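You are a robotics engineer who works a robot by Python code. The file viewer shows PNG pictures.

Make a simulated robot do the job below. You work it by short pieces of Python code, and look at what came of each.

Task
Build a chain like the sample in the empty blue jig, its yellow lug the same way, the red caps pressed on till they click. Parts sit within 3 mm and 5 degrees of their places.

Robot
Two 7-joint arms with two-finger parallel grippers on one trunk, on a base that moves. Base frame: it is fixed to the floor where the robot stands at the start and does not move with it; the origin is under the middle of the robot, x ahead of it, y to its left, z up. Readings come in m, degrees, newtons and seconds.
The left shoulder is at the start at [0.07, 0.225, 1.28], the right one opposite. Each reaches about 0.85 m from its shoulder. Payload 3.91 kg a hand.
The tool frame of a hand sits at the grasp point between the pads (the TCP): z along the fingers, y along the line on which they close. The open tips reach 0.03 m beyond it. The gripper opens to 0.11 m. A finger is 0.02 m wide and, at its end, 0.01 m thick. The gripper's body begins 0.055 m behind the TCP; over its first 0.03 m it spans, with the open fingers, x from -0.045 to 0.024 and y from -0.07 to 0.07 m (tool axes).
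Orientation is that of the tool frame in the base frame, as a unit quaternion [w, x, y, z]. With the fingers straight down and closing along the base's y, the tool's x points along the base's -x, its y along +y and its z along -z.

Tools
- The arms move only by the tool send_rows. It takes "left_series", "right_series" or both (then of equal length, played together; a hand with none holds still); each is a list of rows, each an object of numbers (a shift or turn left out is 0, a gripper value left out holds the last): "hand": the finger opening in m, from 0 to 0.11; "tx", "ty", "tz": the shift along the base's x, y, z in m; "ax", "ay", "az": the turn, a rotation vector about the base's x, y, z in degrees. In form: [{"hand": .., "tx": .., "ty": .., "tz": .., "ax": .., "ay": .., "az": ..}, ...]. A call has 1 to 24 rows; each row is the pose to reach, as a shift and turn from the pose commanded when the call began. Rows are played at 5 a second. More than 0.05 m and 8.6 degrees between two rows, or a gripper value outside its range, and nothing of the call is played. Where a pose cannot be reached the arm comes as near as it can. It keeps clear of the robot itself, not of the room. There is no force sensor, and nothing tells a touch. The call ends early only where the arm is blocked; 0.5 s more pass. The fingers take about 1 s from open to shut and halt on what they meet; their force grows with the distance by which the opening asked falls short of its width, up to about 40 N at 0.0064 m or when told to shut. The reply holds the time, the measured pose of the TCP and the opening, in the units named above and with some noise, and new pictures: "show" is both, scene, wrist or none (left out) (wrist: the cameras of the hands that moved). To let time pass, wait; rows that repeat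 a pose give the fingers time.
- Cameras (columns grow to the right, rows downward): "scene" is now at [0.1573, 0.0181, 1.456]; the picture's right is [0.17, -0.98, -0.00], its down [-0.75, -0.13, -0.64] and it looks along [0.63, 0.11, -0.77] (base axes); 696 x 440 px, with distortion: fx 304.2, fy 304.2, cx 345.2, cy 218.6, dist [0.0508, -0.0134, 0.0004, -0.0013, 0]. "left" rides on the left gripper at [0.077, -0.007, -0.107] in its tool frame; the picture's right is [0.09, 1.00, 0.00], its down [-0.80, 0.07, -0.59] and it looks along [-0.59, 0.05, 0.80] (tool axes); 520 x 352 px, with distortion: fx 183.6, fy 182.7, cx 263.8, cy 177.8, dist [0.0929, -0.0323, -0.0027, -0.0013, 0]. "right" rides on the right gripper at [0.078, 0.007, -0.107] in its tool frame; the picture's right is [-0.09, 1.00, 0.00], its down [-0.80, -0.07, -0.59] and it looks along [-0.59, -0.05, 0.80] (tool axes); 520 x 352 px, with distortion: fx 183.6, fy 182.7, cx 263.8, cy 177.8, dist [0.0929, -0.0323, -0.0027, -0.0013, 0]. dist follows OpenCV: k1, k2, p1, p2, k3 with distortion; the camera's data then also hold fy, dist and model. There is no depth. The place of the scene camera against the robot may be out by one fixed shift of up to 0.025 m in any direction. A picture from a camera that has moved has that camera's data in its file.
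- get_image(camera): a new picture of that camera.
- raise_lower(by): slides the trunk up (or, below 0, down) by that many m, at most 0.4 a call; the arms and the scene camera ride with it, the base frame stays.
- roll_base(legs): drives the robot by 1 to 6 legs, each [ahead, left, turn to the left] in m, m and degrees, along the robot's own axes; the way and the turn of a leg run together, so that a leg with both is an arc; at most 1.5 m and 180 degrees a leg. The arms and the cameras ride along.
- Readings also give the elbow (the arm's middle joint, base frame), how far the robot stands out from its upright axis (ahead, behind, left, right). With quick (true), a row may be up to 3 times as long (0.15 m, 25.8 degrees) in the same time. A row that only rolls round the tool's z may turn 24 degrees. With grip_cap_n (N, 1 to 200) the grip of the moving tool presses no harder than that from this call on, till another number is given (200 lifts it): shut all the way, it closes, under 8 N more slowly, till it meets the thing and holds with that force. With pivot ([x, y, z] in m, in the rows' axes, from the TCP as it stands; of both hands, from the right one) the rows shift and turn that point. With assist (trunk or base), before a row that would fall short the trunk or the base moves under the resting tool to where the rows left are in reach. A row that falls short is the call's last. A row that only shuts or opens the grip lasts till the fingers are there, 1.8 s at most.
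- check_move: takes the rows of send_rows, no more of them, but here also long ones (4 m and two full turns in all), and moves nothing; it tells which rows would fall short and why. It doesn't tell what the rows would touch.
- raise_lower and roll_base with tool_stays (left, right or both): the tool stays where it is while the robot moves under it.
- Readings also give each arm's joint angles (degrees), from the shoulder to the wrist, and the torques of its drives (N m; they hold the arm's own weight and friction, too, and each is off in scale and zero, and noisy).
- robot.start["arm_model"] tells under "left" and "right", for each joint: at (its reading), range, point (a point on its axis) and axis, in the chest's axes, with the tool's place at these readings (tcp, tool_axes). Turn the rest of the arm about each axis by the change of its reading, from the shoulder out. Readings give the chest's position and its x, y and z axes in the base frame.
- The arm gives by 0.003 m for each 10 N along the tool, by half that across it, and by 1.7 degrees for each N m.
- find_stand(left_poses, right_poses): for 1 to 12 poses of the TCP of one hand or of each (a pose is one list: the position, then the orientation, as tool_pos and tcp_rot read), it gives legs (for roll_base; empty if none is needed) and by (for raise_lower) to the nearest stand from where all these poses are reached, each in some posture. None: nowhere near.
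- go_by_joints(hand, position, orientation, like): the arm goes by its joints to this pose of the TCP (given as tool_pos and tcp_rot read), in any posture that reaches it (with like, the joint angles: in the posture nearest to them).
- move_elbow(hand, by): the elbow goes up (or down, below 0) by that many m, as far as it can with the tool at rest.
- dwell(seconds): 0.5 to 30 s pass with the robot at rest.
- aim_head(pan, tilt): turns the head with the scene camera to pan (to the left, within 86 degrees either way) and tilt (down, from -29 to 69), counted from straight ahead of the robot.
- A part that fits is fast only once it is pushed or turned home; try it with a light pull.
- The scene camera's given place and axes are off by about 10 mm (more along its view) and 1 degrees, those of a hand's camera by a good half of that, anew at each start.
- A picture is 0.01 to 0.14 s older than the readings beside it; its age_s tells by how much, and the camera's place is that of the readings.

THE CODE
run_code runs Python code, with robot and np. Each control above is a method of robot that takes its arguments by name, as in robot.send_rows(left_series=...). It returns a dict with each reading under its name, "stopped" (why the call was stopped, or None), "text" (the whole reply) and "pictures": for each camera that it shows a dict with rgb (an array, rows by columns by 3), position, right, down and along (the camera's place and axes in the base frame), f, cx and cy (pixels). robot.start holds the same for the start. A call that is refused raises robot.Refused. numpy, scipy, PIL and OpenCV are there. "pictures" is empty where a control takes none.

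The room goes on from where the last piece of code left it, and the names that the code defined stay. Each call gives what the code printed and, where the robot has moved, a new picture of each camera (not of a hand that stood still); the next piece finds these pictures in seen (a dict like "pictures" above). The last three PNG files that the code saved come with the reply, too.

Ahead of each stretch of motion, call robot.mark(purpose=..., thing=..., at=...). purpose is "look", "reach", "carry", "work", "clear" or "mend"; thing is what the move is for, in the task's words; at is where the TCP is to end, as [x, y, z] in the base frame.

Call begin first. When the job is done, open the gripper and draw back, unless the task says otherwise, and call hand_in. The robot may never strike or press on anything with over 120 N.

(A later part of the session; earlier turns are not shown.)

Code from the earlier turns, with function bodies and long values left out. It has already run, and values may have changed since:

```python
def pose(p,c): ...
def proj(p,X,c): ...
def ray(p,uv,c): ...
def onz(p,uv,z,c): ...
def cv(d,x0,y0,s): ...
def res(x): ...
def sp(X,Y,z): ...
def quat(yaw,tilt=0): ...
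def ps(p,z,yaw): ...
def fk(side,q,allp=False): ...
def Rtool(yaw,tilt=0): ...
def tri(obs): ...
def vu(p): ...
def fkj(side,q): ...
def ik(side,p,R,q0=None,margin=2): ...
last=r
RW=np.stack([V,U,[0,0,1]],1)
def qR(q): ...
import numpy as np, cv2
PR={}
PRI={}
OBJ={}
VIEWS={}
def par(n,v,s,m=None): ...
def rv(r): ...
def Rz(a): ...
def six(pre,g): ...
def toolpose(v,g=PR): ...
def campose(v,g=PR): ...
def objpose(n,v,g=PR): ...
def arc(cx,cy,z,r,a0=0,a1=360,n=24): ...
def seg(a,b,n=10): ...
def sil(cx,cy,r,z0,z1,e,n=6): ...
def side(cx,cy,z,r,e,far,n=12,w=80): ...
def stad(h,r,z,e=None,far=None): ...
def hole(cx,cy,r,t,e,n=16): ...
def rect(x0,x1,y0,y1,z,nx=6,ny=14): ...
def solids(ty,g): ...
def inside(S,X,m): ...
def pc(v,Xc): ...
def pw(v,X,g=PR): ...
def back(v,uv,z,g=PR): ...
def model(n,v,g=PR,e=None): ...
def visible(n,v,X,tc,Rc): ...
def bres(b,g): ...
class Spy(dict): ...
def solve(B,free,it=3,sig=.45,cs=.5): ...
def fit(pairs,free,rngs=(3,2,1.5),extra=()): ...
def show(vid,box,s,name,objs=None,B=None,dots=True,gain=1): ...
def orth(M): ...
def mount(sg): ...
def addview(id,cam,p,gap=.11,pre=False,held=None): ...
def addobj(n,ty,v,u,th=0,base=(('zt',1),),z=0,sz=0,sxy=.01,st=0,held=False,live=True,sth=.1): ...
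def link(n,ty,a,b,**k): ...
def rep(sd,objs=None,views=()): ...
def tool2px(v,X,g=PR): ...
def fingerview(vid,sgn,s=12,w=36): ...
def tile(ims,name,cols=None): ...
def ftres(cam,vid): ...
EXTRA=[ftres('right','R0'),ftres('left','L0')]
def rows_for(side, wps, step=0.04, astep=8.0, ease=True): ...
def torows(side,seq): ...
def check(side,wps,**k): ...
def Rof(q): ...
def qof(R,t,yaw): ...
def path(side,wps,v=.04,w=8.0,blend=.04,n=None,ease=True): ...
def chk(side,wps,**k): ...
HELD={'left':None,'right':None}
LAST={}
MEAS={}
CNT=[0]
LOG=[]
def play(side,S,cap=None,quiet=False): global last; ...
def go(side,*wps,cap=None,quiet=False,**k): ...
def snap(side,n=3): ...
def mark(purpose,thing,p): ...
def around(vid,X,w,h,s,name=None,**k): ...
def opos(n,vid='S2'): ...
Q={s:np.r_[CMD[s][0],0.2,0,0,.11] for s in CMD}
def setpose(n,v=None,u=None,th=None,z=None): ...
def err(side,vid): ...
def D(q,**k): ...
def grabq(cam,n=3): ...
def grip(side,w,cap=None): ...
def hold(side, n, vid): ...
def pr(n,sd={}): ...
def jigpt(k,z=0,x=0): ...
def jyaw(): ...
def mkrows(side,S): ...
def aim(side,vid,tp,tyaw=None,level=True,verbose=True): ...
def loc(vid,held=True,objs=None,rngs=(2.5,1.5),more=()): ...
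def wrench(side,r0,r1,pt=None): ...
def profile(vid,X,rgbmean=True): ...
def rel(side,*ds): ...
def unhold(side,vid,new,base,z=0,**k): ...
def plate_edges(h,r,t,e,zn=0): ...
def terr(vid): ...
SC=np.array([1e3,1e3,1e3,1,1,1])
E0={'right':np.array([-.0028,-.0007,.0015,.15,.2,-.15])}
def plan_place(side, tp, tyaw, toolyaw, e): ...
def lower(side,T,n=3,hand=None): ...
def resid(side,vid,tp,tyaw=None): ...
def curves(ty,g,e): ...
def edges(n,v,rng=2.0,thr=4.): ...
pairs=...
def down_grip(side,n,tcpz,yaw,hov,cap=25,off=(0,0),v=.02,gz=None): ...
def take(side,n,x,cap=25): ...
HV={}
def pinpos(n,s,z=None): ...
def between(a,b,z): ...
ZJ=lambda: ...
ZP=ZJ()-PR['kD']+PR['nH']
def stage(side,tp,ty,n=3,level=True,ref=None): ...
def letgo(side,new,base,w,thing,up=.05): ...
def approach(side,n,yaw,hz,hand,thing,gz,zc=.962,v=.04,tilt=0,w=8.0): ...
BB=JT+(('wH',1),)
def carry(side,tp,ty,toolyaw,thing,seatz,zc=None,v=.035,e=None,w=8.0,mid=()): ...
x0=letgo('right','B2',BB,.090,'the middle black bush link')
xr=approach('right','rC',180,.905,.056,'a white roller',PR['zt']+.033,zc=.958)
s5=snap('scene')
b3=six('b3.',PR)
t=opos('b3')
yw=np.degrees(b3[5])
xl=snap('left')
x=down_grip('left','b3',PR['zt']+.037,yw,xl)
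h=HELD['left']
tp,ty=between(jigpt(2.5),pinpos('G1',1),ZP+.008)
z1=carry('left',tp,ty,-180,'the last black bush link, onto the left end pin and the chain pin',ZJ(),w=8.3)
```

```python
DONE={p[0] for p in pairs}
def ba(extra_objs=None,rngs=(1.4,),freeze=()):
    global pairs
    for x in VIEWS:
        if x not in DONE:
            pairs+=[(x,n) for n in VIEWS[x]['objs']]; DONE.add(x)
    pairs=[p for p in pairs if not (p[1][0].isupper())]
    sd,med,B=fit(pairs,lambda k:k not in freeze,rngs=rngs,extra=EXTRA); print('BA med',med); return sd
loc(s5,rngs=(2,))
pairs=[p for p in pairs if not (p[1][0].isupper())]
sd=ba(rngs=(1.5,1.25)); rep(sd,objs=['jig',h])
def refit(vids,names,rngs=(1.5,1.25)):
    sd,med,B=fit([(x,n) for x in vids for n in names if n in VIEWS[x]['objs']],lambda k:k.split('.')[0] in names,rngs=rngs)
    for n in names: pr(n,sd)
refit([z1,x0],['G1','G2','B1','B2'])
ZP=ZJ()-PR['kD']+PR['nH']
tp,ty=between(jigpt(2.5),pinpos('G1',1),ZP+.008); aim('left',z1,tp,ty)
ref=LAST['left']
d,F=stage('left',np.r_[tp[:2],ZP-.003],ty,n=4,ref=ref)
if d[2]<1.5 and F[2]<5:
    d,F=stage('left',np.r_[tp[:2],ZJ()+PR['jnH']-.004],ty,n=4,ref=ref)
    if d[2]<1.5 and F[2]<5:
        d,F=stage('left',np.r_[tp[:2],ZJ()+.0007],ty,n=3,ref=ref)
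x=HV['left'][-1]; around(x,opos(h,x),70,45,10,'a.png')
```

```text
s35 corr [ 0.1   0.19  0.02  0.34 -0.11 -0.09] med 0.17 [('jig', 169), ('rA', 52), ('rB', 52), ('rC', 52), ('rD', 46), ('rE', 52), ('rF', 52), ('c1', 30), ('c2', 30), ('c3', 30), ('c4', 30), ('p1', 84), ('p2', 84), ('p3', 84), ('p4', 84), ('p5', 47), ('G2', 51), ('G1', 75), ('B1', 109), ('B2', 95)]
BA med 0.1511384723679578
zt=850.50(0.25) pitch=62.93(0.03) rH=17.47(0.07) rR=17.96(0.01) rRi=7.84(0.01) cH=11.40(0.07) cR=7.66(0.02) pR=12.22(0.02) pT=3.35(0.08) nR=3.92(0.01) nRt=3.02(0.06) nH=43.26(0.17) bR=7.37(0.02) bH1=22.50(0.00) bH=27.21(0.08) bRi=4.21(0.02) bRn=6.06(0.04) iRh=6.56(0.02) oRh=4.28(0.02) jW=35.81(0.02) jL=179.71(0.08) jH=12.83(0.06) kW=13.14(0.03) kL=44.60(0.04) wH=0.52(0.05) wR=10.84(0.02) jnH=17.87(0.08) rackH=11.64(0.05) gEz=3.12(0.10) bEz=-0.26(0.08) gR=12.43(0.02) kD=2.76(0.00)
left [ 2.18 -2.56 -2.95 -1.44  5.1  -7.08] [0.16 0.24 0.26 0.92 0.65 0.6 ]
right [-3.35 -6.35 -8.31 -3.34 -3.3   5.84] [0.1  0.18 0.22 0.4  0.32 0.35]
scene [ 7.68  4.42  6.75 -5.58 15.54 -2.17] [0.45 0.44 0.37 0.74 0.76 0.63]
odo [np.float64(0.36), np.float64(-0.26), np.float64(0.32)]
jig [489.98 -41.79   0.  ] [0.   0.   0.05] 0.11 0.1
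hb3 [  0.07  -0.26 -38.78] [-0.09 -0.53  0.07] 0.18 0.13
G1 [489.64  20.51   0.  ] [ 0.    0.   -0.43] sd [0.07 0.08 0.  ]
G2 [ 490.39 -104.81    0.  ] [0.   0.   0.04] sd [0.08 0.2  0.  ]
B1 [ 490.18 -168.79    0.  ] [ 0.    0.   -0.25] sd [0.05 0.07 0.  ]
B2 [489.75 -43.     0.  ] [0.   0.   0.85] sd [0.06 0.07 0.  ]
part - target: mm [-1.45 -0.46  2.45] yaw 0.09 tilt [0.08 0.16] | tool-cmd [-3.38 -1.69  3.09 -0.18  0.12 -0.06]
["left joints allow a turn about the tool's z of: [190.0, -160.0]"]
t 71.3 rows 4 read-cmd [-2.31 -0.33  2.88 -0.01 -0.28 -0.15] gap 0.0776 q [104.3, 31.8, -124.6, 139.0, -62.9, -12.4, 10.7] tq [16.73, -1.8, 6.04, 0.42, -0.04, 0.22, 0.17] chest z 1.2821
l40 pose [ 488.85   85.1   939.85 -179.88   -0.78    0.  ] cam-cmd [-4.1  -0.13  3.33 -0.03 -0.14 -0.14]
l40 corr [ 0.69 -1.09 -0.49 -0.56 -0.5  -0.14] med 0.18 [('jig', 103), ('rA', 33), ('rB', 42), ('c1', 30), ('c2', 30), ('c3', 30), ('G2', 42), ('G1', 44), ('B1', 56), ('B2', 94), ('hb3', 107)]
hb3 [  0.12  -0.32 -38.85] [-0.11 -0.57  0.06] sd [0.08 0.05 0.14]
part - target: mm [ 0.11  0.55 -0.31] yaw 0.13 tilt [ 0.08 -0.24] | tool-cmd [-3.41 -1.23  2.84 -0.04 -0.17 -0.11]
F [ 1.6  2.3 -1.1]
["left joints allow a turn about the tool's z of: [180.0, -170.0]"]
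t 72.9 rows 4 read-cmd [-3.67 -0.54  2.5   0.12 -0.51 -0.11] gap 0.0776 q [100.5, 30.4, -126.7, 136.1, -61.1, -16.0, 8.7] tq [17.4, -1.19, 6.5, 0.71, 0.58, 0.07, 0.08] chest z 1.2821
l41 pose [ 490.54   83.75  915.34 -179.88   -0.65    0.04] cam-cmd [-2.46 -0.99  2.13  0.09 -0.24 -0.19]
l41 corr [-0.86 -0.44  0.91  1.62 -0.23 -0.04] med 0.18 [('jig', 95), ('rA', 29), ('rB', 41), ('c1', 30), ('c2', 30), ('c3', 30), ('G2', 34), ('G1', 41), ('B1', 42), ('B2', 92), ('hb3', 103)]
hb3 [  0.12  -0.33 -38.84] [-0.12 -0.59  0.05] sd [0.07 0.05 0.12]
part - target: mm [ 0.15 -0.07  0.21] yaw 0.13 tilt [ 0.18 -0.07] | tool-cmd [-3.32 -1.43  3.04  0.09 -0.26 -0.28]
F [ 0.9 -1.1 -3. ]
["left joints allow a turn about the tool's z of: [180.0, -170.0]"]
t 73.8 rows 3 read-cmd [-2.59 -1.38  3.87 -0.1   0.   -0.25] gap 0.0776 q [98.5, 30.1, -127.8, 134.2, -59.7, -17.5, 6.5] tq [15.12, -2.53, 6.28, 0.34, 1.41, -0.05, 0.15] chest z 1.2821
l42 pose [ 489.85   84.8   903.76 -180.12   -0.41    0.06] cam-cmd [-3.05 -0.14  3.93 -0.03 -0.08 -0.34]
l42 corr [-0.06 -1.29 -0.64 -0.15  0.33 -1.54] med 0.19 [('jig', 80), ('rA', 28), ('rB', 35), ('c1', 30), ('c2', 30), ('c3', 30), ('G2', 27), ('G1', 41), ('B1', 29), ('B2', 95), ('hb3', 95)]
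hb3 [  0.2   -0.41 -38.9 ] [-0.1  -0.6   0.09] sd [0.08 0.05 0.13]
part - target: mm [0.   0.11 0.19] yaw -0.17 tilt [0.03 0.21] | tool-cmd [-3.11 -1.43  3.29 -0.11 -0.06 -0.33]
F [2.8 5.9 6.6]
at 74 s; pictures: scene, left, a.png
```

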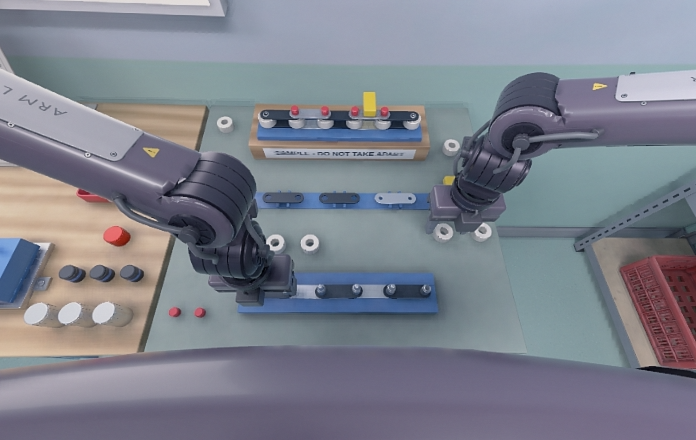

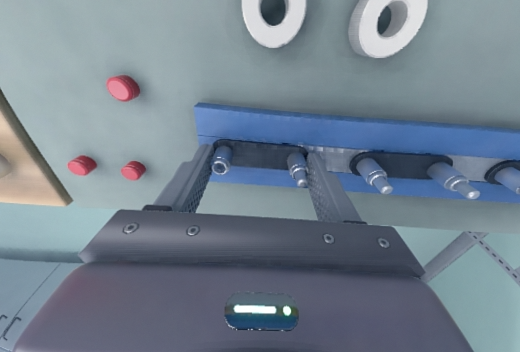

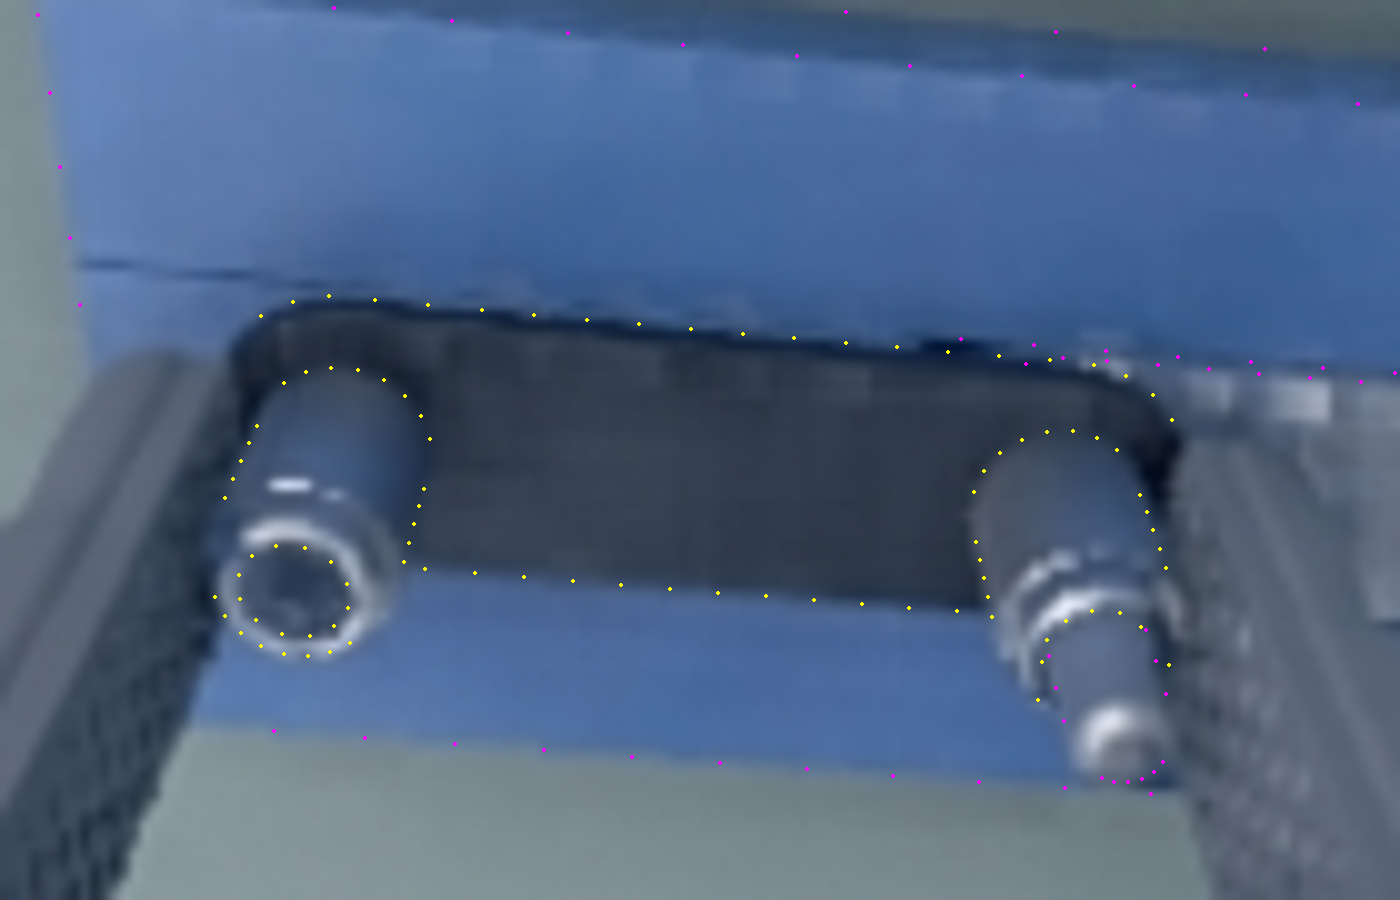

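```python
E0['left']=np.array([-.003,-.0012,.0028,-.05,-.15,-.15]); E0['right']=np.array([-.0033,-.0012,.0022,.1,.1,0])
x0=letgo('left','B3',BB,.090,'the black bush link at the left end')
xl=approach('left','rB',-180,.905,.054,'a white roller',PR['zt']+.033,zc=.958)
loc(x0,objs=['jig','rA','rB','c1','c2','c3']); refit([x0],['B3','B2','G1'])
x=down_grip('left','rB',PR['zt']+.033,-180,xl)
y=take('left','rB',x); h=HELD['left']
tp=pinpos('B2',1,ZP+.005); print(tp)
z1=carry('left',tp,None,-180,'a white roller, onto the third bush from the left',ZJ()+.004)
refit([z1],['B2','B3'])
tp=pinpos('B2',1,ZP+.005); aim('left',z1,tp)
tile([around(y,opos(h,y),60,35,10),around(z1,opos(h,z1)-[0,0,.01],60,45,10)],'a.png',1)
```

```text
["left joints allow a turn about the tool's z of: [180.0, -170.0]"]
t 74.9 rows 1 read-cmd [-1.81 -1.16  1.97 -0.1  -0.11 -0.23] gap 0.0904 q [98.3, 30.4, -128.0, 134.0, -59.3, -17.7, 6.0] tq [17.06, -0.96, 5.81, 1.3, 0.2, 0.06, 0.06] chest z 1.2824
l43 pose [ 490.66   82.55  901.8  -180.09   -0.33    0.4 ] cam-cmd [-2.24 -2.39  1.98  0.01 -0.   -0.  ]
["left joints allow a turn about the tool's z of: [180.0, -180.0]"]
t 76.7 rows 7 read-cmd [-1.43 -2.74  2.9   0.1   0.22  0.04] gap 0.0544 q [98.9, 17.8, -122.1, 112.9, -59.5, -3.0, 1.8] tq [19.62, -0.45, 7.13, -1.58, 0.19, 0.2, 0.01] chest z 1.2805
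l44 pose [ 585.15   15.16  905.01 -179.74    0.34    0.33] cam-cmd [-2.71 -2.01  2.81  0.21  0.19  0.18]
l44 corr [ 0.26 -0.83 -0.96  2.34  0.76 -0.03] med 0.15 [('jig', 46), ('rA', 46), ('c3', 30), ('p3', 34), ('p4', 6)]
rB moved by [0.11 0.25 0.   0.   0.   0.  ] med 0.2 pts 51
l43 corr [-0.3   0.25 -0.27  0.9   1.17 -1.19] med 0.15 [('jig', 80), ('rA', 28), ('rB', 35), ('c1', 30), ('c2', 30), ('c3', 30)]
B3 [489.68  83.98   0.  ] [0.   0.   0.09] sd [0.07 0.08 0.  ]
B2 [489.77 -42.91   0.  ] [0.   0.   1.08] sd [0.07 0.1  0.  ]
G1 [489.65  20.61   0.  ] [ 0.    0.   -0.81] sd [0.11 0.16 0.  ]
["left joints allow a turn about the tool's z of: [180.0, -180.0]"]
t 77.9 rows 3 read-cmd [-2.53 -1.85  2.4  -0.11  0.32 -0.09] gap 0.0544 q [96.3, 17.2, -123.7, 110.7, -57.8, -4.9, -0.2] tq [20.76, -0.84, 7.52, -0.78, -0.01, 0.13, 0.13] chest z 1.2804
l45 pose [ 585.63   15.13  883.39 -180.29    0.42    0.21] cam-cmd [-2.07 -3.11  2.69 -0.09  0.27  0.06]
l45 corr [-0.1   0.8  -0.29  1.55  0.39  0.94] med 0.13 [('jig', 10), ('rA', 42), ('rB', 52), ('c3', 13), ('p3', 28)]
err [-2.17 -2.3   2.4  -0.03  0.29 -0.03]
["left joints allow a turn about the tool's z of: [180.0, -180.0]"]
t 79.6 rows 1 read-cmd [-2.63 -1.42  2.1  -0.11 -0.04 -0.16] gap 0.034 q [96.3, 17.0, -123.8, 110.8, -58.0, -5.3, 0.0] tq [19.88, -1.17, 7.41, -1.13, -0.01, 0.16, 0.15] chest z 1.2804
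hrB [  0.3   -0.35 -32.61] [-0.12  0.44  0.  ] sd [0. 0. 0.]
l46 pose [ 584.89   15.7   882.25 -180.28    0.11   -0.04] cam-cmd [-2.81 -2.54  1.55 -0.08 -0.04 -0.19]
l46 corr [0.48 0.55 0.42 1.14 0.38 1.38] med 0.14 [('jig', 10), ('rA', 52), ('c3', 12), ('p3', 28), ('hrB', 46)]
hrB [  0.42  -0.16 -32.22] [-0.1   0.28  0.  ] sd [0.31 0.14 0.4 ]
[ 0.4892 -0.0115  0.9088]
["left joints allow a turn about the tool's z of: [200.0, -150.0]"]
t 81.5 rows 7 read-cmd [-2.33 -1.55  2.66  0.1  -0.05  0.05] gap 0.034 q [100.8, 11.6, -115.3, 128.1, -64.8, -5.4, 22.9] tq [17.83, -0.2, 6.7, -0.36, 0.04, 0.2, 0.11] chest z 1.2793
l47 pose [ 489.08  -12.11  941.4  -179.96    0.48    0.35] cam-cmd [-3.67 -1.76  3.15 -0.01  0.05  0.1 ]
l47 corr [ 0.92 -1.29 -0.44  0.41 -1.17  1.13] med 0.2 [('jig', 108), ('rA', 14), ('c1', 19), ('c2', 30), ('c3', 30), ('G2', 50), ('G1', 36), ('B1', 107), ('B2', 69), ('B3', 103), ('hrB', 45)]
hrB [  0.29  -0.17 -32.04] [-0.1   0.23  0.  ] sd [0.29 0.13 0.37]
part - target: mm [ 0.3  -1.98  0.08] yaw -0.0 tilt [-0.23  0.18] | tool-cmd [-2.75 -3.05  2.71  0.05 -0.02  0.08]
B2 [489.71 -42.6    0.  ] [0.   0.   1.02] sd [0.1  0.11 0.  ]
B3 [489.62  84.06   0.  ] [ 0.    0.   -0.12] sd [0.08 0.09 0.  ]
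part - target: mm [ 0.32 -2.28  0.08] yaw -0.0 tilt [-0.23  0.18] | tool-cmd [-2.75 -3.05  2.71  0.05 -0.02  0.08]
at 81 s; pictures: scene, left, a.png
```

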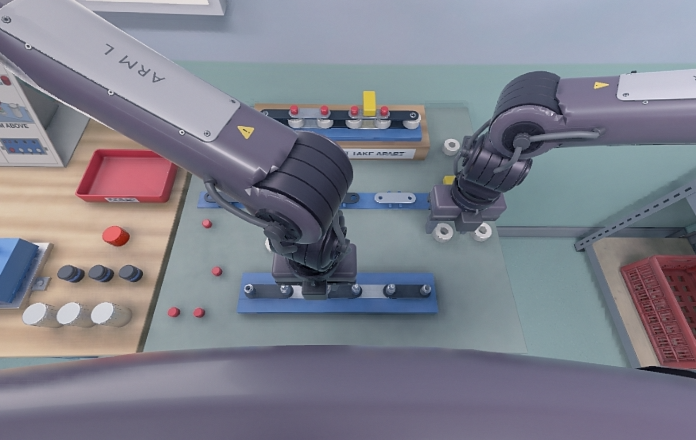

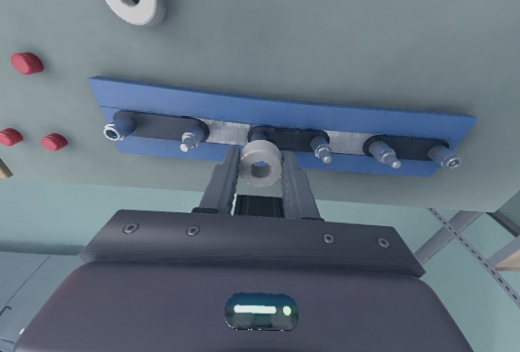

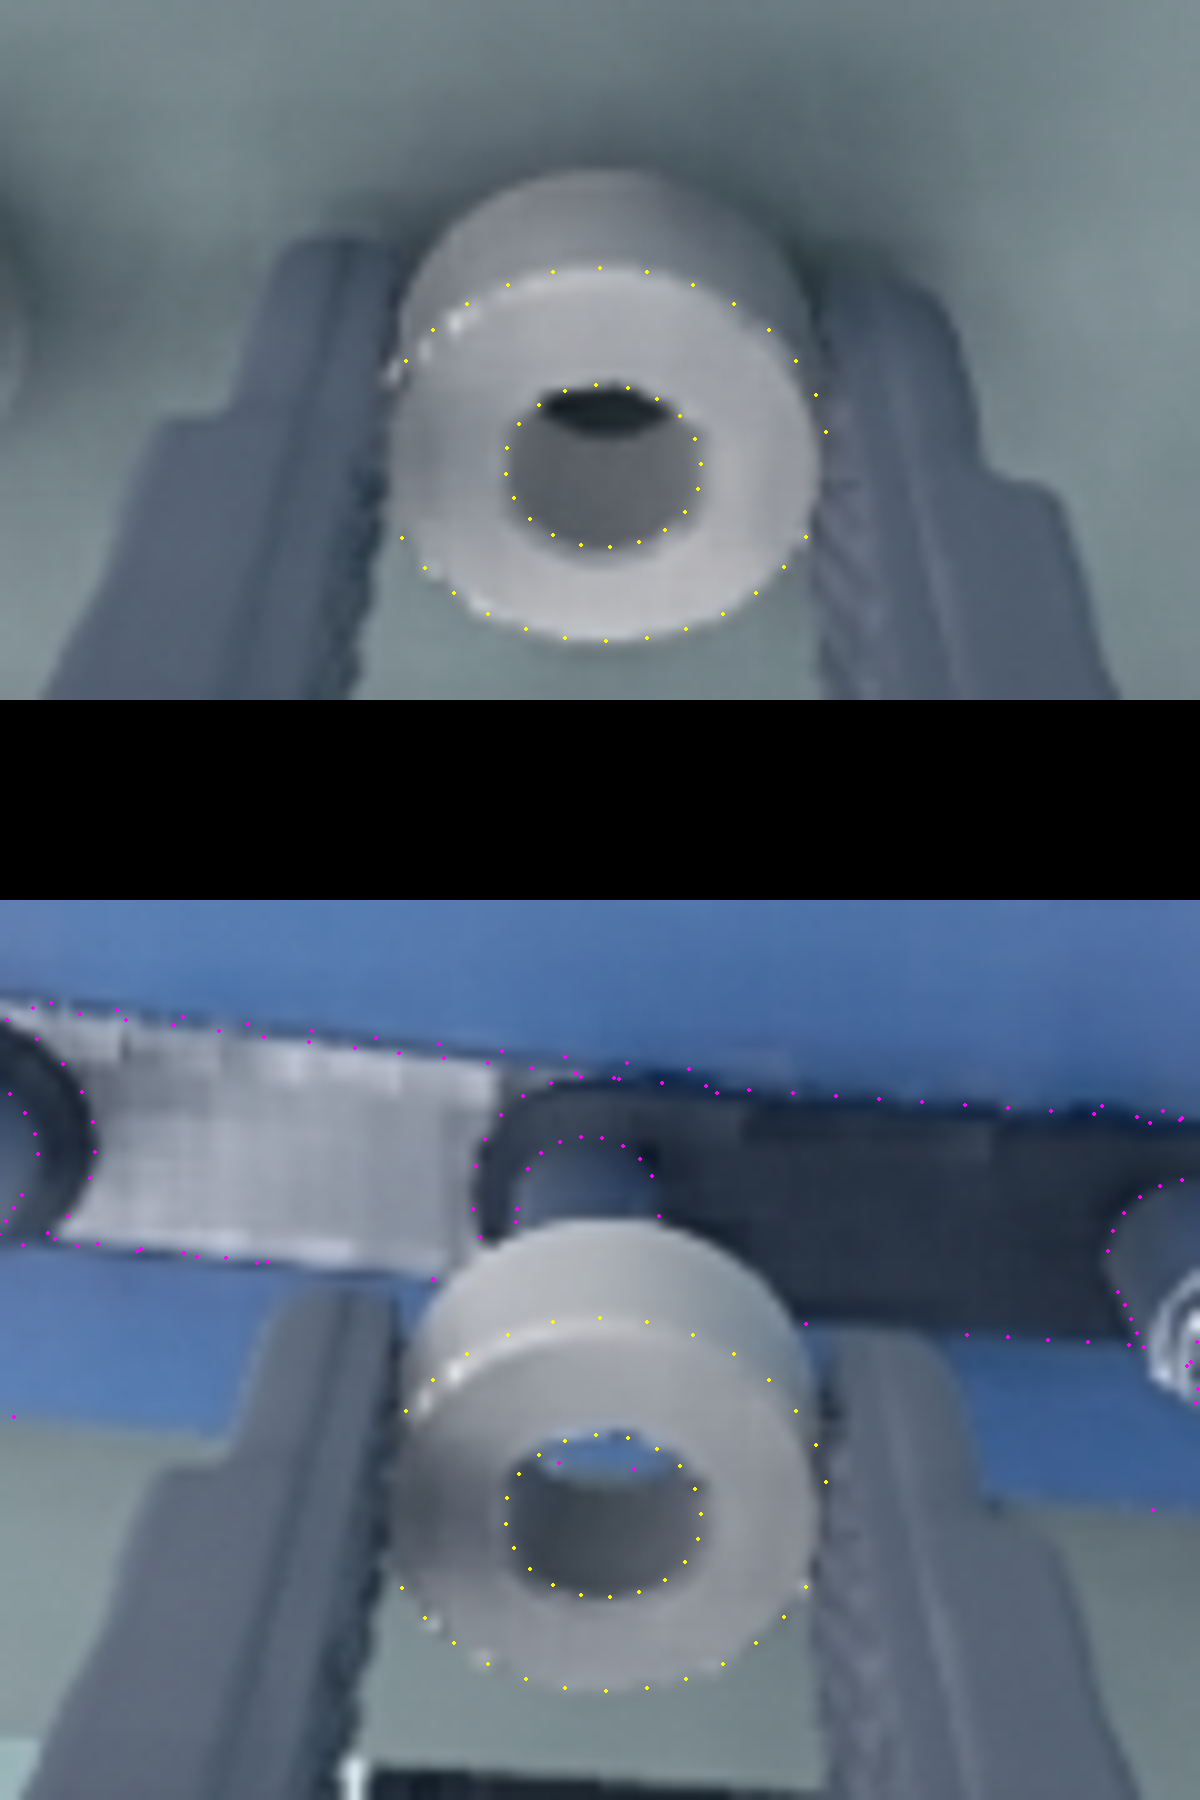

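```python
ZB=lambda: ZJ()+PR['wH']
def seat_roller(side,tp):
    ref=LAST[side]
    d,F=stage(side,np.r_[tp[:2],ZB()+PR['bH']+.001],None,n=4,ref=ref)
    if abs(d[:2]).max()>1.5 or d[2]>1.5: print('CHECK'); return
    d,F=stage(side,np.r_[tp[:2],ZB()+PR['bH1']-.004],None,n=3,ref=ref)
    if d[2]>1.6: print('CHECK'); return
    d,F=stage(side,np.r_[tp[:2],ZB()+PR['pT']+.0004],None,n=3,ref=ref)
seat_roller('left',tp)
x=HV['left'][-1]; around(x,opos(h,x),70,45,10,'a.png')
```

```text
["left joints allow a turn about the tool's z of: [200.0, -150.0]"]
t 82.6 rows 4 read-cmd [-2.08 -1.5   3.51  0.22 -0.03 -0.16] gap 0.034 q [98.9, 11.0, -117.6, 126.8, -63.8, -7.9, 21.7] tq [17.78, -0.55, 6.85, 0.09, 0.18, 0.1, 0.06] chest z 1.2793
l48 pose [ 489.14   -9.43  923.94 -179.91    0.26   -0.09] cam-cmd [-3.18 -1.23  2.55  0.04  0.01 -0.11]
l48 corr [ 0.53 -0.78  0.38  0.27 -0.41  1.04] med 0.2 [('jig', 108), ('rA', 11), ('c1', 10), ('c2', 30), ('c3', 20), ('G2', 49), ('G1', 41), ('B1', 106), ('B2', 59), ('B3', 103), ('hrB', 45)]
hrB [  0.2   -0.19 -31.93] [-0.1   0.21  0.  ] sd [0.28 0.12 0.34]
part - target: mm [0.18 1.17 0.33] yaw -0.0 tilt [0.21 0.03] | tool-cmd [-2.66 -2.02  2.93  0.1  -0.01 -0.12]
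F [ 1.5  0.1 -0.2]
["left joints allow a turn about the tool's z of: [200.0, -150.0]"]
t 83.5 rows 3 read-cmd [-2.92 -1.32  2.25  0.21  0.01 -0.25] gap 0.034 q [97.5, 10.3, -118.7, 125.5, -63.2, -9.2, 21.0] tq [17.08, -0.98, 7.39, -0.5, 0.12, 0.03, 0.08] chest z 1.2793
l49 pose [ 489.04  -10.67  914.18 -179.81    0.21    0.03] cam-cmd [-3.08 -1.41  2.83  0.14 -0.01 -0.2 ]
l49 corr [ 0.85 -0.65  0.09  1.07 -0.22 -1.46] med 0.24 [('jig', 108), ('rA', 11), ('c2', 30), ('c3', 12), ('G2', 49), ('G1', 46), ('B1', 107), ('B2', 54), ('B3', 102), ('hrB', 45)]
hrB [  0.1   -0.24 -31.79] [-0.12  0.2   0.  ] sd [0.27 0.11 0.33]
part - target: mm [0.53 0.08 0.14] yaw -0.0 tilt [ 0.15 -0.  ] | tool-cmd [-2.23 -2.06  2.92  0.06 -0.02 -0.26]
F [1.2 3.8 1. ]
["left joints allow a turn about the tool's z of: [200.0, -160.0]"]
t 84.4 rows 3 read-cmd [-1.94 -0.31  4.14 -0.02 -0.07 -0.05] gap 0.034 q [95.7, 10.3, -120.4, 124.2, -61.7, -11.3, 19.5] tq [17.46, -0.88, 6.36, 0.04, 0.2, 0.16, 0.18] chest z 1.2794
l50 pose [ 489.07   -9.22  902.71 -180.08    0.27    0.32] cam-cmd [-2.53  0.03  6.25 -0.13  0.05 -0.06]
l50 corr [ 0.34 -1.42 -1.84 -0.1  -0.2   2.02] med 0.29 [('jig', 97), ('rA', 5), ('c2', 20), ('G2', 47), ('G1', 36), ('B1', 105), ('B2', 56), ('B3', 87), ('hrB', 37)]
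hrB [  0.05  -0.3  -31.77] [-0.17  0.2   0.  ] sd [0.27 0.11 0.33]
part - target: mm [0.05 0.63 1.51] yaw -0.0 tilt [-0.16  0.07] | tool-cmd [-2.19 -1.39  4.41 -0.02  0.04 -0.06]
F [2.2 1.1 1.7]
at 84 s; pictures: scene, left, a.png
```

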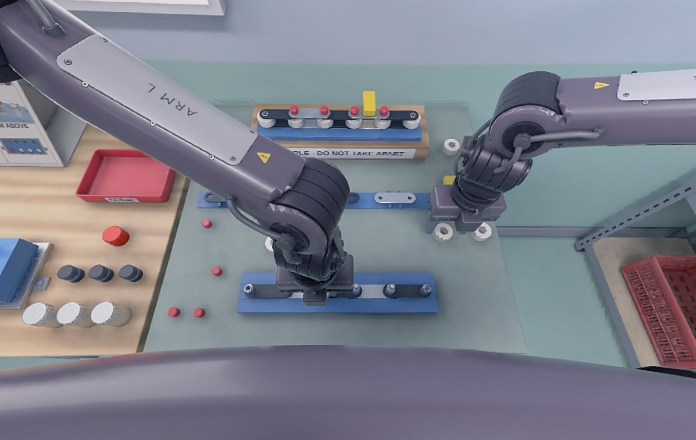

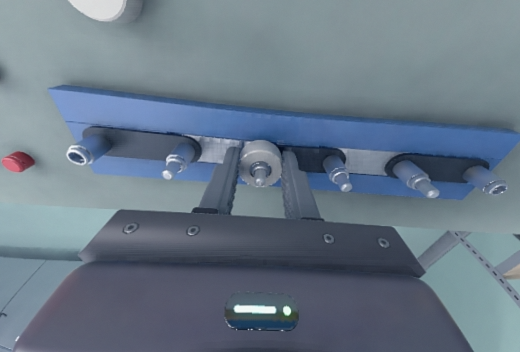

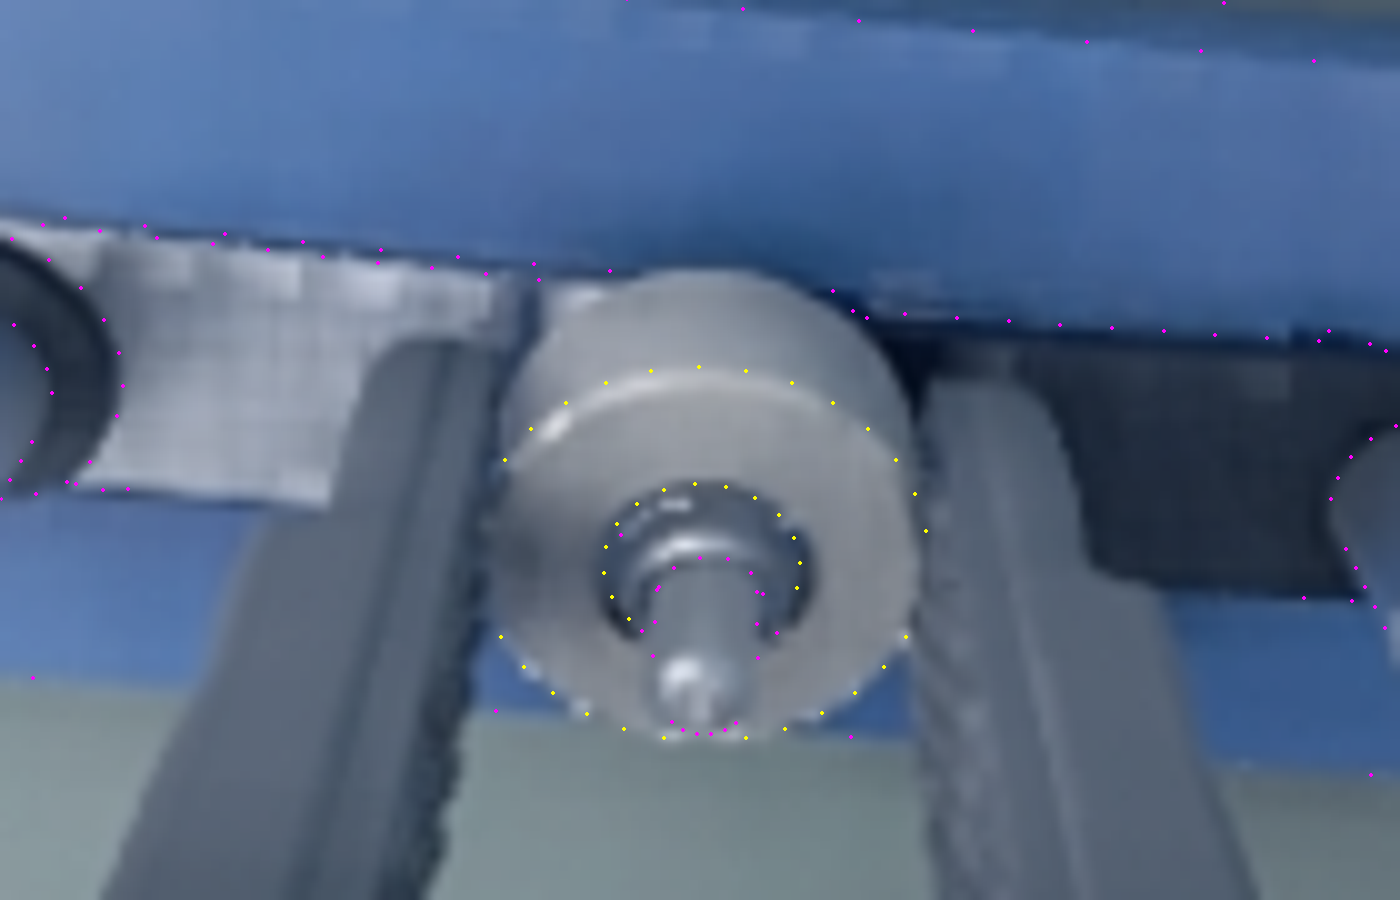

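```python
_addview0=addview
def addview(*a,**k):
    v=_addview0(*a,**k)
    for i in range(6): PRI['v.%s.%d'%(v['id'],i)]=(0,.0009 if i<3 else .0018)
    return v
def loc(vid,held=True,objs=None,rngs=(3,2,1.4),more=()):
    v=VIEWS[vid]; side=v['cam']; h=HELD.get(side) if held else None
    if h not in v['objs']: h=None
    pp=[(vid,n) for n in (objs or v['objs']) if not OBJ[n].get('held')]+([(vid,h)] if h else [])+list(more)
    sd,med,B=fit(pp,lambda k:k.startswith('v.'+vid+'.') or (h is not None and k.startswith(h+'.')),rngs=rngs)
    print(vid,'corr',(six('v.%s.'%vid,PR)*1e3).round(1),'med',round(med,2),'n',sum(len(b['i']) for b in B if b['v'] is v),end=' ')
    if h: pr(h,sd)
    else: print()
    return sd
def play(side,S,cap=None,quiet=False):
    global last
    for i in range(0,len(S),24):
        kw={side+'_series':mkrows(side,S[i:i+24])}
        if cap: kw['grip_cap_n']=cap
        r=robot.send_rows(**kw); Q[side]=S[i:i+24][-1].copy(); last=r; LAST[side]=r
        extra=[l for l in r['text'].split('\n') if not l.startswith(('t:','left_','right_','trunk travel','robot x','stands out','chest','head pan','left joints allow','right joints allow'))]
        if extra: print(extra)
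        if r['stopped']: print('STOPPED',r['stopped']); raise RuntimeError('stopped')
    m=qof(RW.T@qR(r[side+'_tcp_rot']),RW.T@np.array(r[side+'_tool_pos']),Q[side][3]); MEAS[side]=m
    if not quiet: print('t',r['t'],'rows',len(S),'read-cmd',((m-Q[side][:6])*SC).round(1),'gap',r[side+'_finger_gap'])
    return r
def snap(side,n=3):
    CNT[0]+=1; id='%s%d'%(side[0],CNT[0]); p=grabq(side,n)
    v=addview(id,side,p,gap=last.get(side+'_finger_gap',.11),held=HELD.get(side))
    if side!='scene':
        m=qof(v['Rt'],v['tt'],Q[side][3]); v['q']=m; v['cmd']=Q[side].copy(); LOG.append((id,side,Q[side].copy(),m,MEAS.get(side),last[side+'_joint angles']))
    return id
def EJ(side,u):
    if side=='left': return np.array([-.0029+(.0005 if u<.03 else 0),np.interp(u,[-.14,-.01,.085,.15],[-.0025,-.002,-.0013,-.001]),.003,0,-.05,-.15])
    return np.array([-.003,np.interp(u,[-.2,-.1,-.04,.02],[-.0013,-.0009,-.0007,.0003]),.002,.1,.05,0])
RB=BB+(('pT',1),)
def roller(side,n,link,s,thing,yaw,pyaw=None,hover=None,zc=.958,**k):
    if hover is None: hover=approach(side,n,yaw if pyaw is None else pyaw,.905,.054,'a white roller',PR['zt']+.033,zc=zc)
    x=down_grip(side,n,PR['zt']+.033,yaw if pyaw is None else pyaw,hover)
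    y=take(side,n,x); h=HELD[side]
    tp=pinpos(link,s,ZB()+PR['bH']+.003)
    z1=carry(side,tp,None,yaw,thing,ZJ()+.004,zc=.962,e=EJ(side,tp[1]),**k)
    refit([z1],[link]); tp=pinpos(link,s,ZB()+PR['bH']+.003); aim(side,z1,tp); return tp
def seat_roller(side,tp):
    ref=LAST[side]
    d,F=stage(side,np.r_[tp[:2],ZB()+PR['bH1']-.0035],None,n=4,ref=ref)
    if d[2]>1.8: print('CHECK'); return False
    d,F=stage(side,np.r_[tp[:2],ZB()+PR['pT']+.0004],None,n=3,ref=ref); return d[2]<2.5
x0=letgo('left','R3',RB,.046,'the roller on the third bush')
tp=roller('left','rA','B3',-1,'a white roller, onto the second bush from the left',-180)
ok=seat_roller('left',tp); h=HELD['left']
x=HV['left'][-1]; around(x,opos(h,x),100,45,7,'a.png')
```

```text
t 85.1 rows 1 read-cmd [-1.7 -1.7  1.9  0.1  0.  -0.2] gap 0.046
t 87.5 rows 7 read-cmd [-2.5 -0.1  2.7  0.2 -0.2 -0.3] gap 0.0538
l52 corr [ 1.1  0.1 -1.2  1.4 -0.1  0.1] med 0.19 n 212 
rA moved by [0.11 0.23 0.   0.   0.   0.  ] med 0.15 pts 52
t 88.5 rows 3 read-cmd [-1.7  0.9  3.   0.3 -0.2 -0.3] gap 0.0538
l53 corr [-0.3  0.7 -0.4  2.1  1.   0.2] med 0.21 n 175 
err [-3.02 -0.5   2.84  0.12 -0.   -0.37]
t 89.8 rows 1 read-cmd [-1.7  0.6  2.6  0.1  0.1 -0.1] gap 0.0351
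hrA [  0.03   0.75 -33.04] [0.22 0.15 0.  ] sd [0. 0. 0.]
l54 corr [-0.1 -0.7 -0.3  1.1  0.9  0.7] med 0.2 n 173 hrA [  0.33  -0.36 -33.03] [0.16 0.16 0.  ] sd [0.31 0.15 0.4 ]
t 91.7 rows 7 read-cmd [-2.9  0.6  3.8  0.   0.   0.1] gap 0.0351
l55 corr [ 1.3 -0.1  0.2 -0.6 -0.2  0.6] med 0.2 n 552 hrA [  0.36  -0.49 -33.06] [0.13 0.14 0.  ] sd [0.29 0.12 0.36]
part - target: mm [-1.3   0.5   1.02] yaw -0.0 tilt [-0.26  0.31] | tool-cmd [-4.02 -1.    4.05 -0.    0.23  0.14]
B3 [489.78  84.12   0.  ] [ 0.    0.   -0.07] sd [0.09 0.1  0.  ]
part - target: mm [-1.49  0.44  1.02] yaw -0.0 tilt [-0.26  0.31] | tool-cmd [-4.02 -1.    4.05 -0.    0.23  0.14]
t 93.0 rows 4 read-cmd [-2.4 -1.6  2.9  0.   0.2 -0.2] gap 0.0351
l56 corr [ 0.9 -1.1 -1.1 -0.1  0.3 -0.7] med 0.24 n 524 hrA [  0.17  -0.47 -32.73] [ 0.17 -0.03  0.  ] sd [0.27 0.11 0.34]
part - target: mm [ 1.78 -0.44 -1.03] yaw -0.0 tilt [0.32 0.16] | tool-cmd [-2.43 -1.63  2.69  0.    0.22 -0.22]
F [-0.7 -3.1 -4.5]
t 93.9 rows 3 read-cmd [-0.9 -1.1  4.3  0.1  0.   0.1] gap 0.0351
l57 corr [ 0.7  0.3 -0.4  0.6  0.1  0.6] med 0.26 n 493 hrA [ -0.16  -0.54 -32.23] [ 0.19 -0.21  0.  ] sd [0.26 0.11 0.32]
part - target: mm [0.92 0.41 1.74] yaw -0.0 tilt [-0.21  0.16] | tool-cmd [-1.85 -1.19  3.93 -0.02  0.21 -0.03]
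F [-1.3 -3.9 -1.3]
at 94 s; pictures: scene, left, a.png
```

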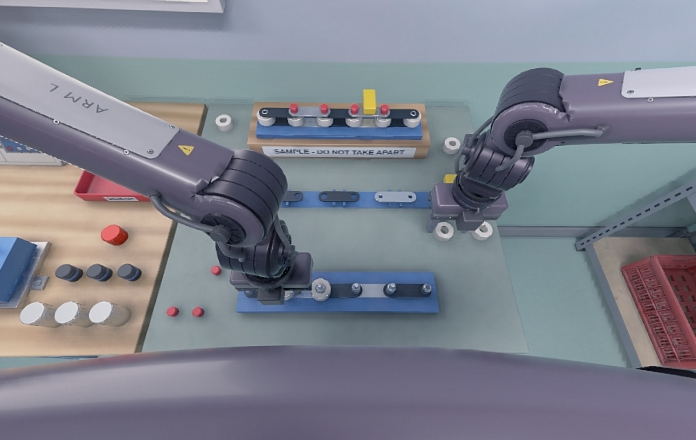

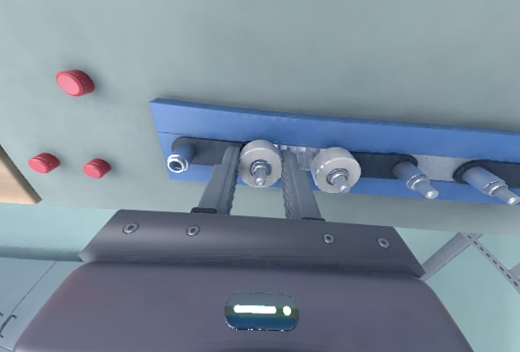

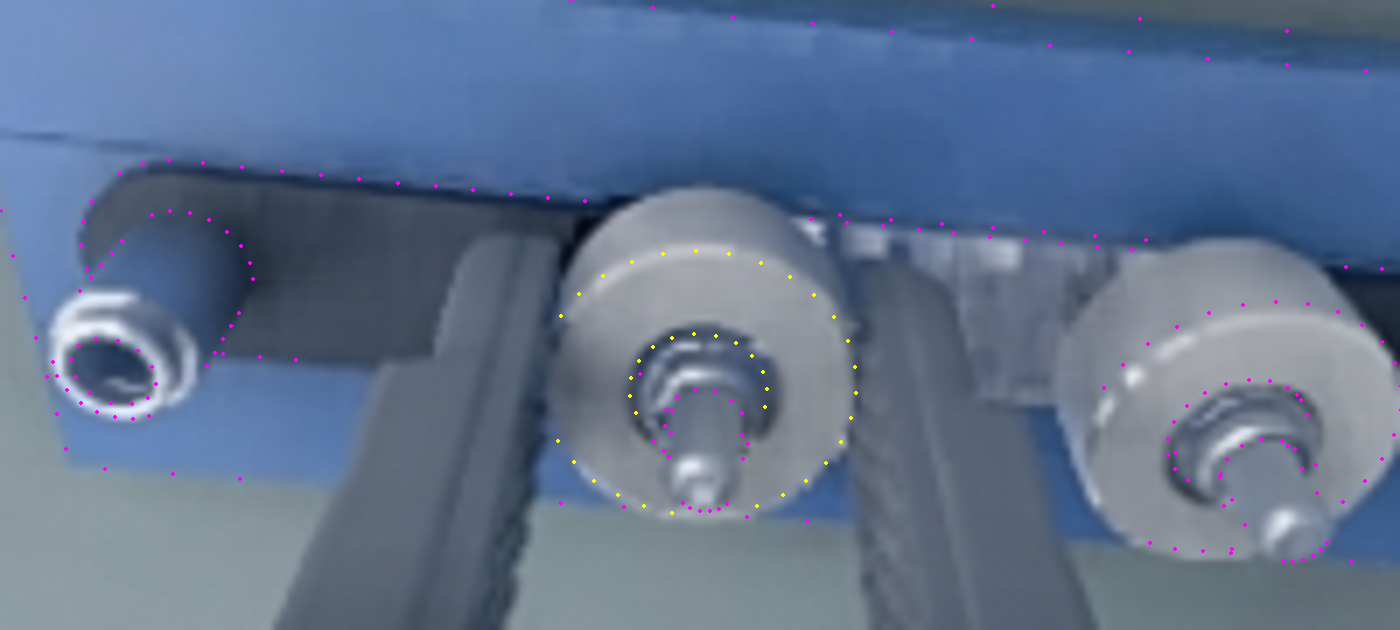

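```python
x0=letgo('left','R2',RB,.046,'the roller on the second bush')
loc(x0,objs=['jig','c1','c2','c3','B1','B3'])
for n in ('R2','R3'): PRI[n+'.2']=(0,.002)
refit([x0,HV['left'][-1],HV['left'][-2],HV['left'][-3]],['R2','R3'],rngs=(2.5,1.5))
pr('rE')
t=opos('rE')
for yaw,tilt in ((-90,0),(-45,0),(-70,0),(-110,0),(0,0)):
    print(yaw,chk('left',[dict(z=.96),dict(v=t[0]+.003,u=t[1],z=.96,yaw=yaw,tilt=tilt),dict(z=.88)]))
around(x0,opos('R3'),130,45,7,'a.png')
```

```text
t 94.7 rows 1 read-cmd [-1.7  0.7  3.9  0.1  0.2  0.1] gap 0.0458
l58 corr [ 0.2 -0.5 -0.  -0.1  1.  -0.4] med 0.16 n 293 
R2 [489.87  52.85   1.09] [0. 0. 0.] sd [0.36 0.11 0.56]
R3 [489.64  -9.85   2.51] [0. 0. 0.] sd [0.21 0.22 0.37]
rE [894.37 234.7    0.  ] [0. 0. 0.] sd [0. 0. 0.]
-90 left hand would fall short: row 15, 16 (row 15: joint 3 at its end (1 is at the shoulder); short by 0.01 m and 0.0 degrees; another posture of the arm reaches the last pose; with assist the robot looks for a place from which the rows are in reach)
-45 left hand would fall short: row 20, 21 (row 20: joint 3 at its end (1 is at the shoulder); short by 0.01 m and 0.0 degrees; another posture of the arm reaches the last pose; with assist the robot looks for a place from which the rows are in reach)
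-70 left hand would fall short: row 18 (row 18: joint 3 at its end (1 is at the shoulder); short by 0.016 m and 0.0 degrees; another posture of the arm reaches the last pose; with assist the robot looks for a place from which the rows are in reach)
-110 left hand would fall short: row 14, 15 (row 14: joint 3 at its end (1 is at the shoulder); short by 0.01 m and 0.0 degrees; another posture of the arm reaches the last pose; with assist the robot looks for a place from which the rows are in reach)
0 left hand would fall short: row 23, 24 (row 23: joint 3 at its end (1 is at the shoulder); short by 0.01 m and 0.0 degrees; another posture of the arm reaches the last pose; with assist the robot looks for a place from which the rows are in reach)
at 95 s; pictures: scene, left, a.png
```

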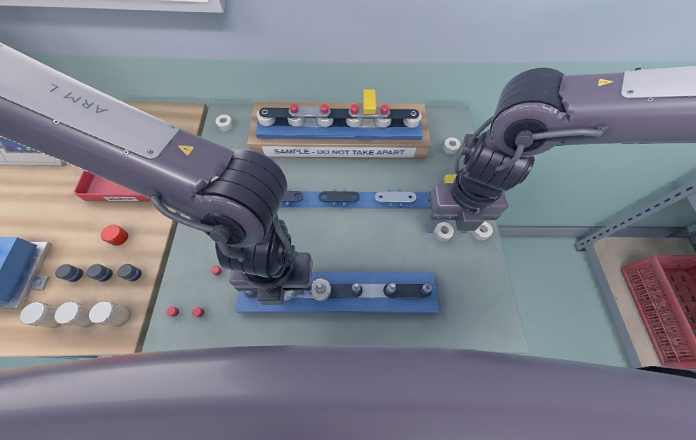

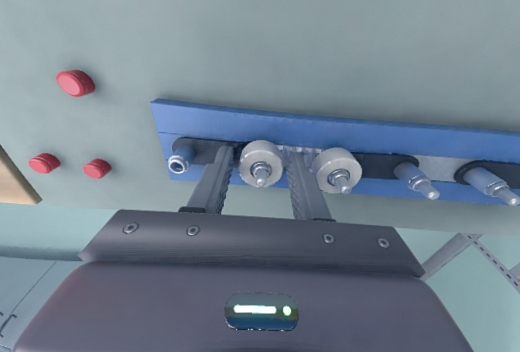

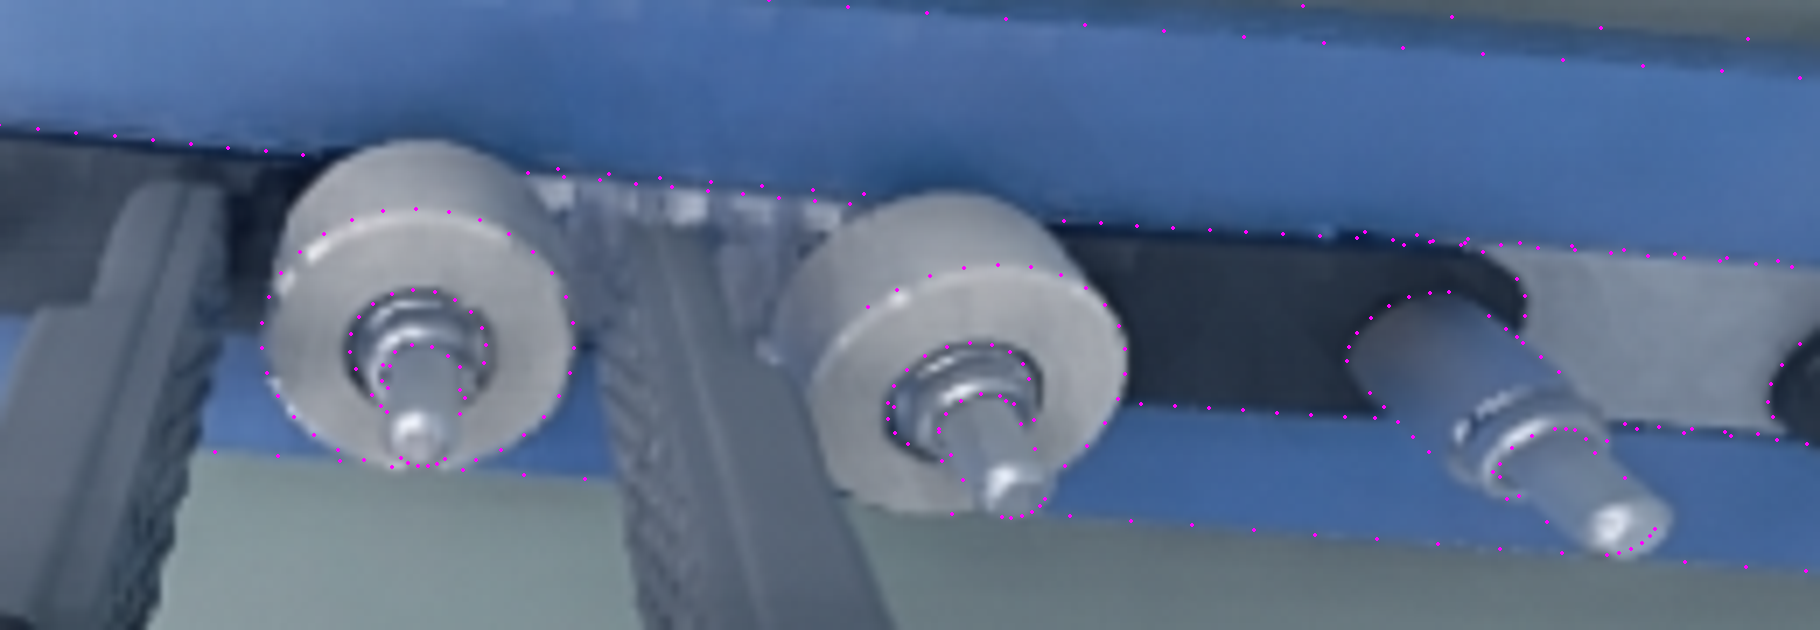

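```python
for n in ('R2','R3'): PRI[n+'.2']=(0,0); PR[n+'.2']=0
refit([x0,HV['left'][-1],HV['left'][-2],HV['left'][-3]],['R2','R3'],rngs=(2.5,1.5))
t=opos('rE'); yaw,tilt=-55,11
zh=Rof([0,0,0,yaw,tilt,0])[:,2]; G=t+[0,0,.0105]-.0243*zh; print(G,zh)
e=np.array([-.002,0,.0025,0,-.2,0])
T=np.r_[G,yaw,tilt,0]-e
W=[dict(z=.96),D(T,v=T[0]-.01,z=.96,hand=.056),D(T,z=T[2]+.026)]
c=chk('left',W+[D(T)],w=8.3); print(c)
if c.startswith('every'):
    mark('reach','the far left white roller',G)
    go('left',*W,blend=.025,w=8.3); xl=snap('left'); loc(xl,objs=['p1','p2','p3','c4']); o=opos('rE'); refit([xl],['rE'],rngs=(3,1.5)); print(o,(terr(xl)*SC).round(2))
    around(xl,opos('rE'),100,60,6,'a.png')
```

```text
R2 [489.21  52.74   0.  ] [0. 0. 0.] sd [0.11 0.11 0.  ]
R3 [488.36 -11.29   0.  ] [0. 0. 0.] sd [0.06 0.07 0.  ]
[0.8917 0.2385 0.8849] [ 0.1094 -0.1563 -0.9816]
every row is in reach
t 99.8 rows 19 read-cmd [-0.4 -2.1  3.6  0.2 -0.  -0.4] gap 0.0559
Traceback (most recent call last):
  File "code49", line 12, in <module>
    go('left',*W,blend=.025,w=8.3); xl=snap('left'); loc(xl,objs=['p1','p2','p3','c4']); o=opos('rE'); refit([xl],['rE'],rngs=(3,1.5)); print(o,(terr(xl)*SC).round(2))
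                                                     ~~~^^^^^^^^^^^^^^^^^^^^^^^^^^^^^^^
  File "code47", line 11, in loc
    sd,med,B=fit(pp,lambda k:k.startswith('v.'+vid+'.') or (h is not None and k.startswith(h+'.')),rngs=rngs)
             ~~~^^^^^^^^^^^^^^^^^^^^^^^^^^^^^^^^^^^^^^^^^^^^^^^^^^^^^^^^^^^^^^^^^^^^^^^^^^^^^^^^^^^^^^^^^^^^^
ValueError: need at least one array to concatenate
at 100 s; pictures: scene, left
```

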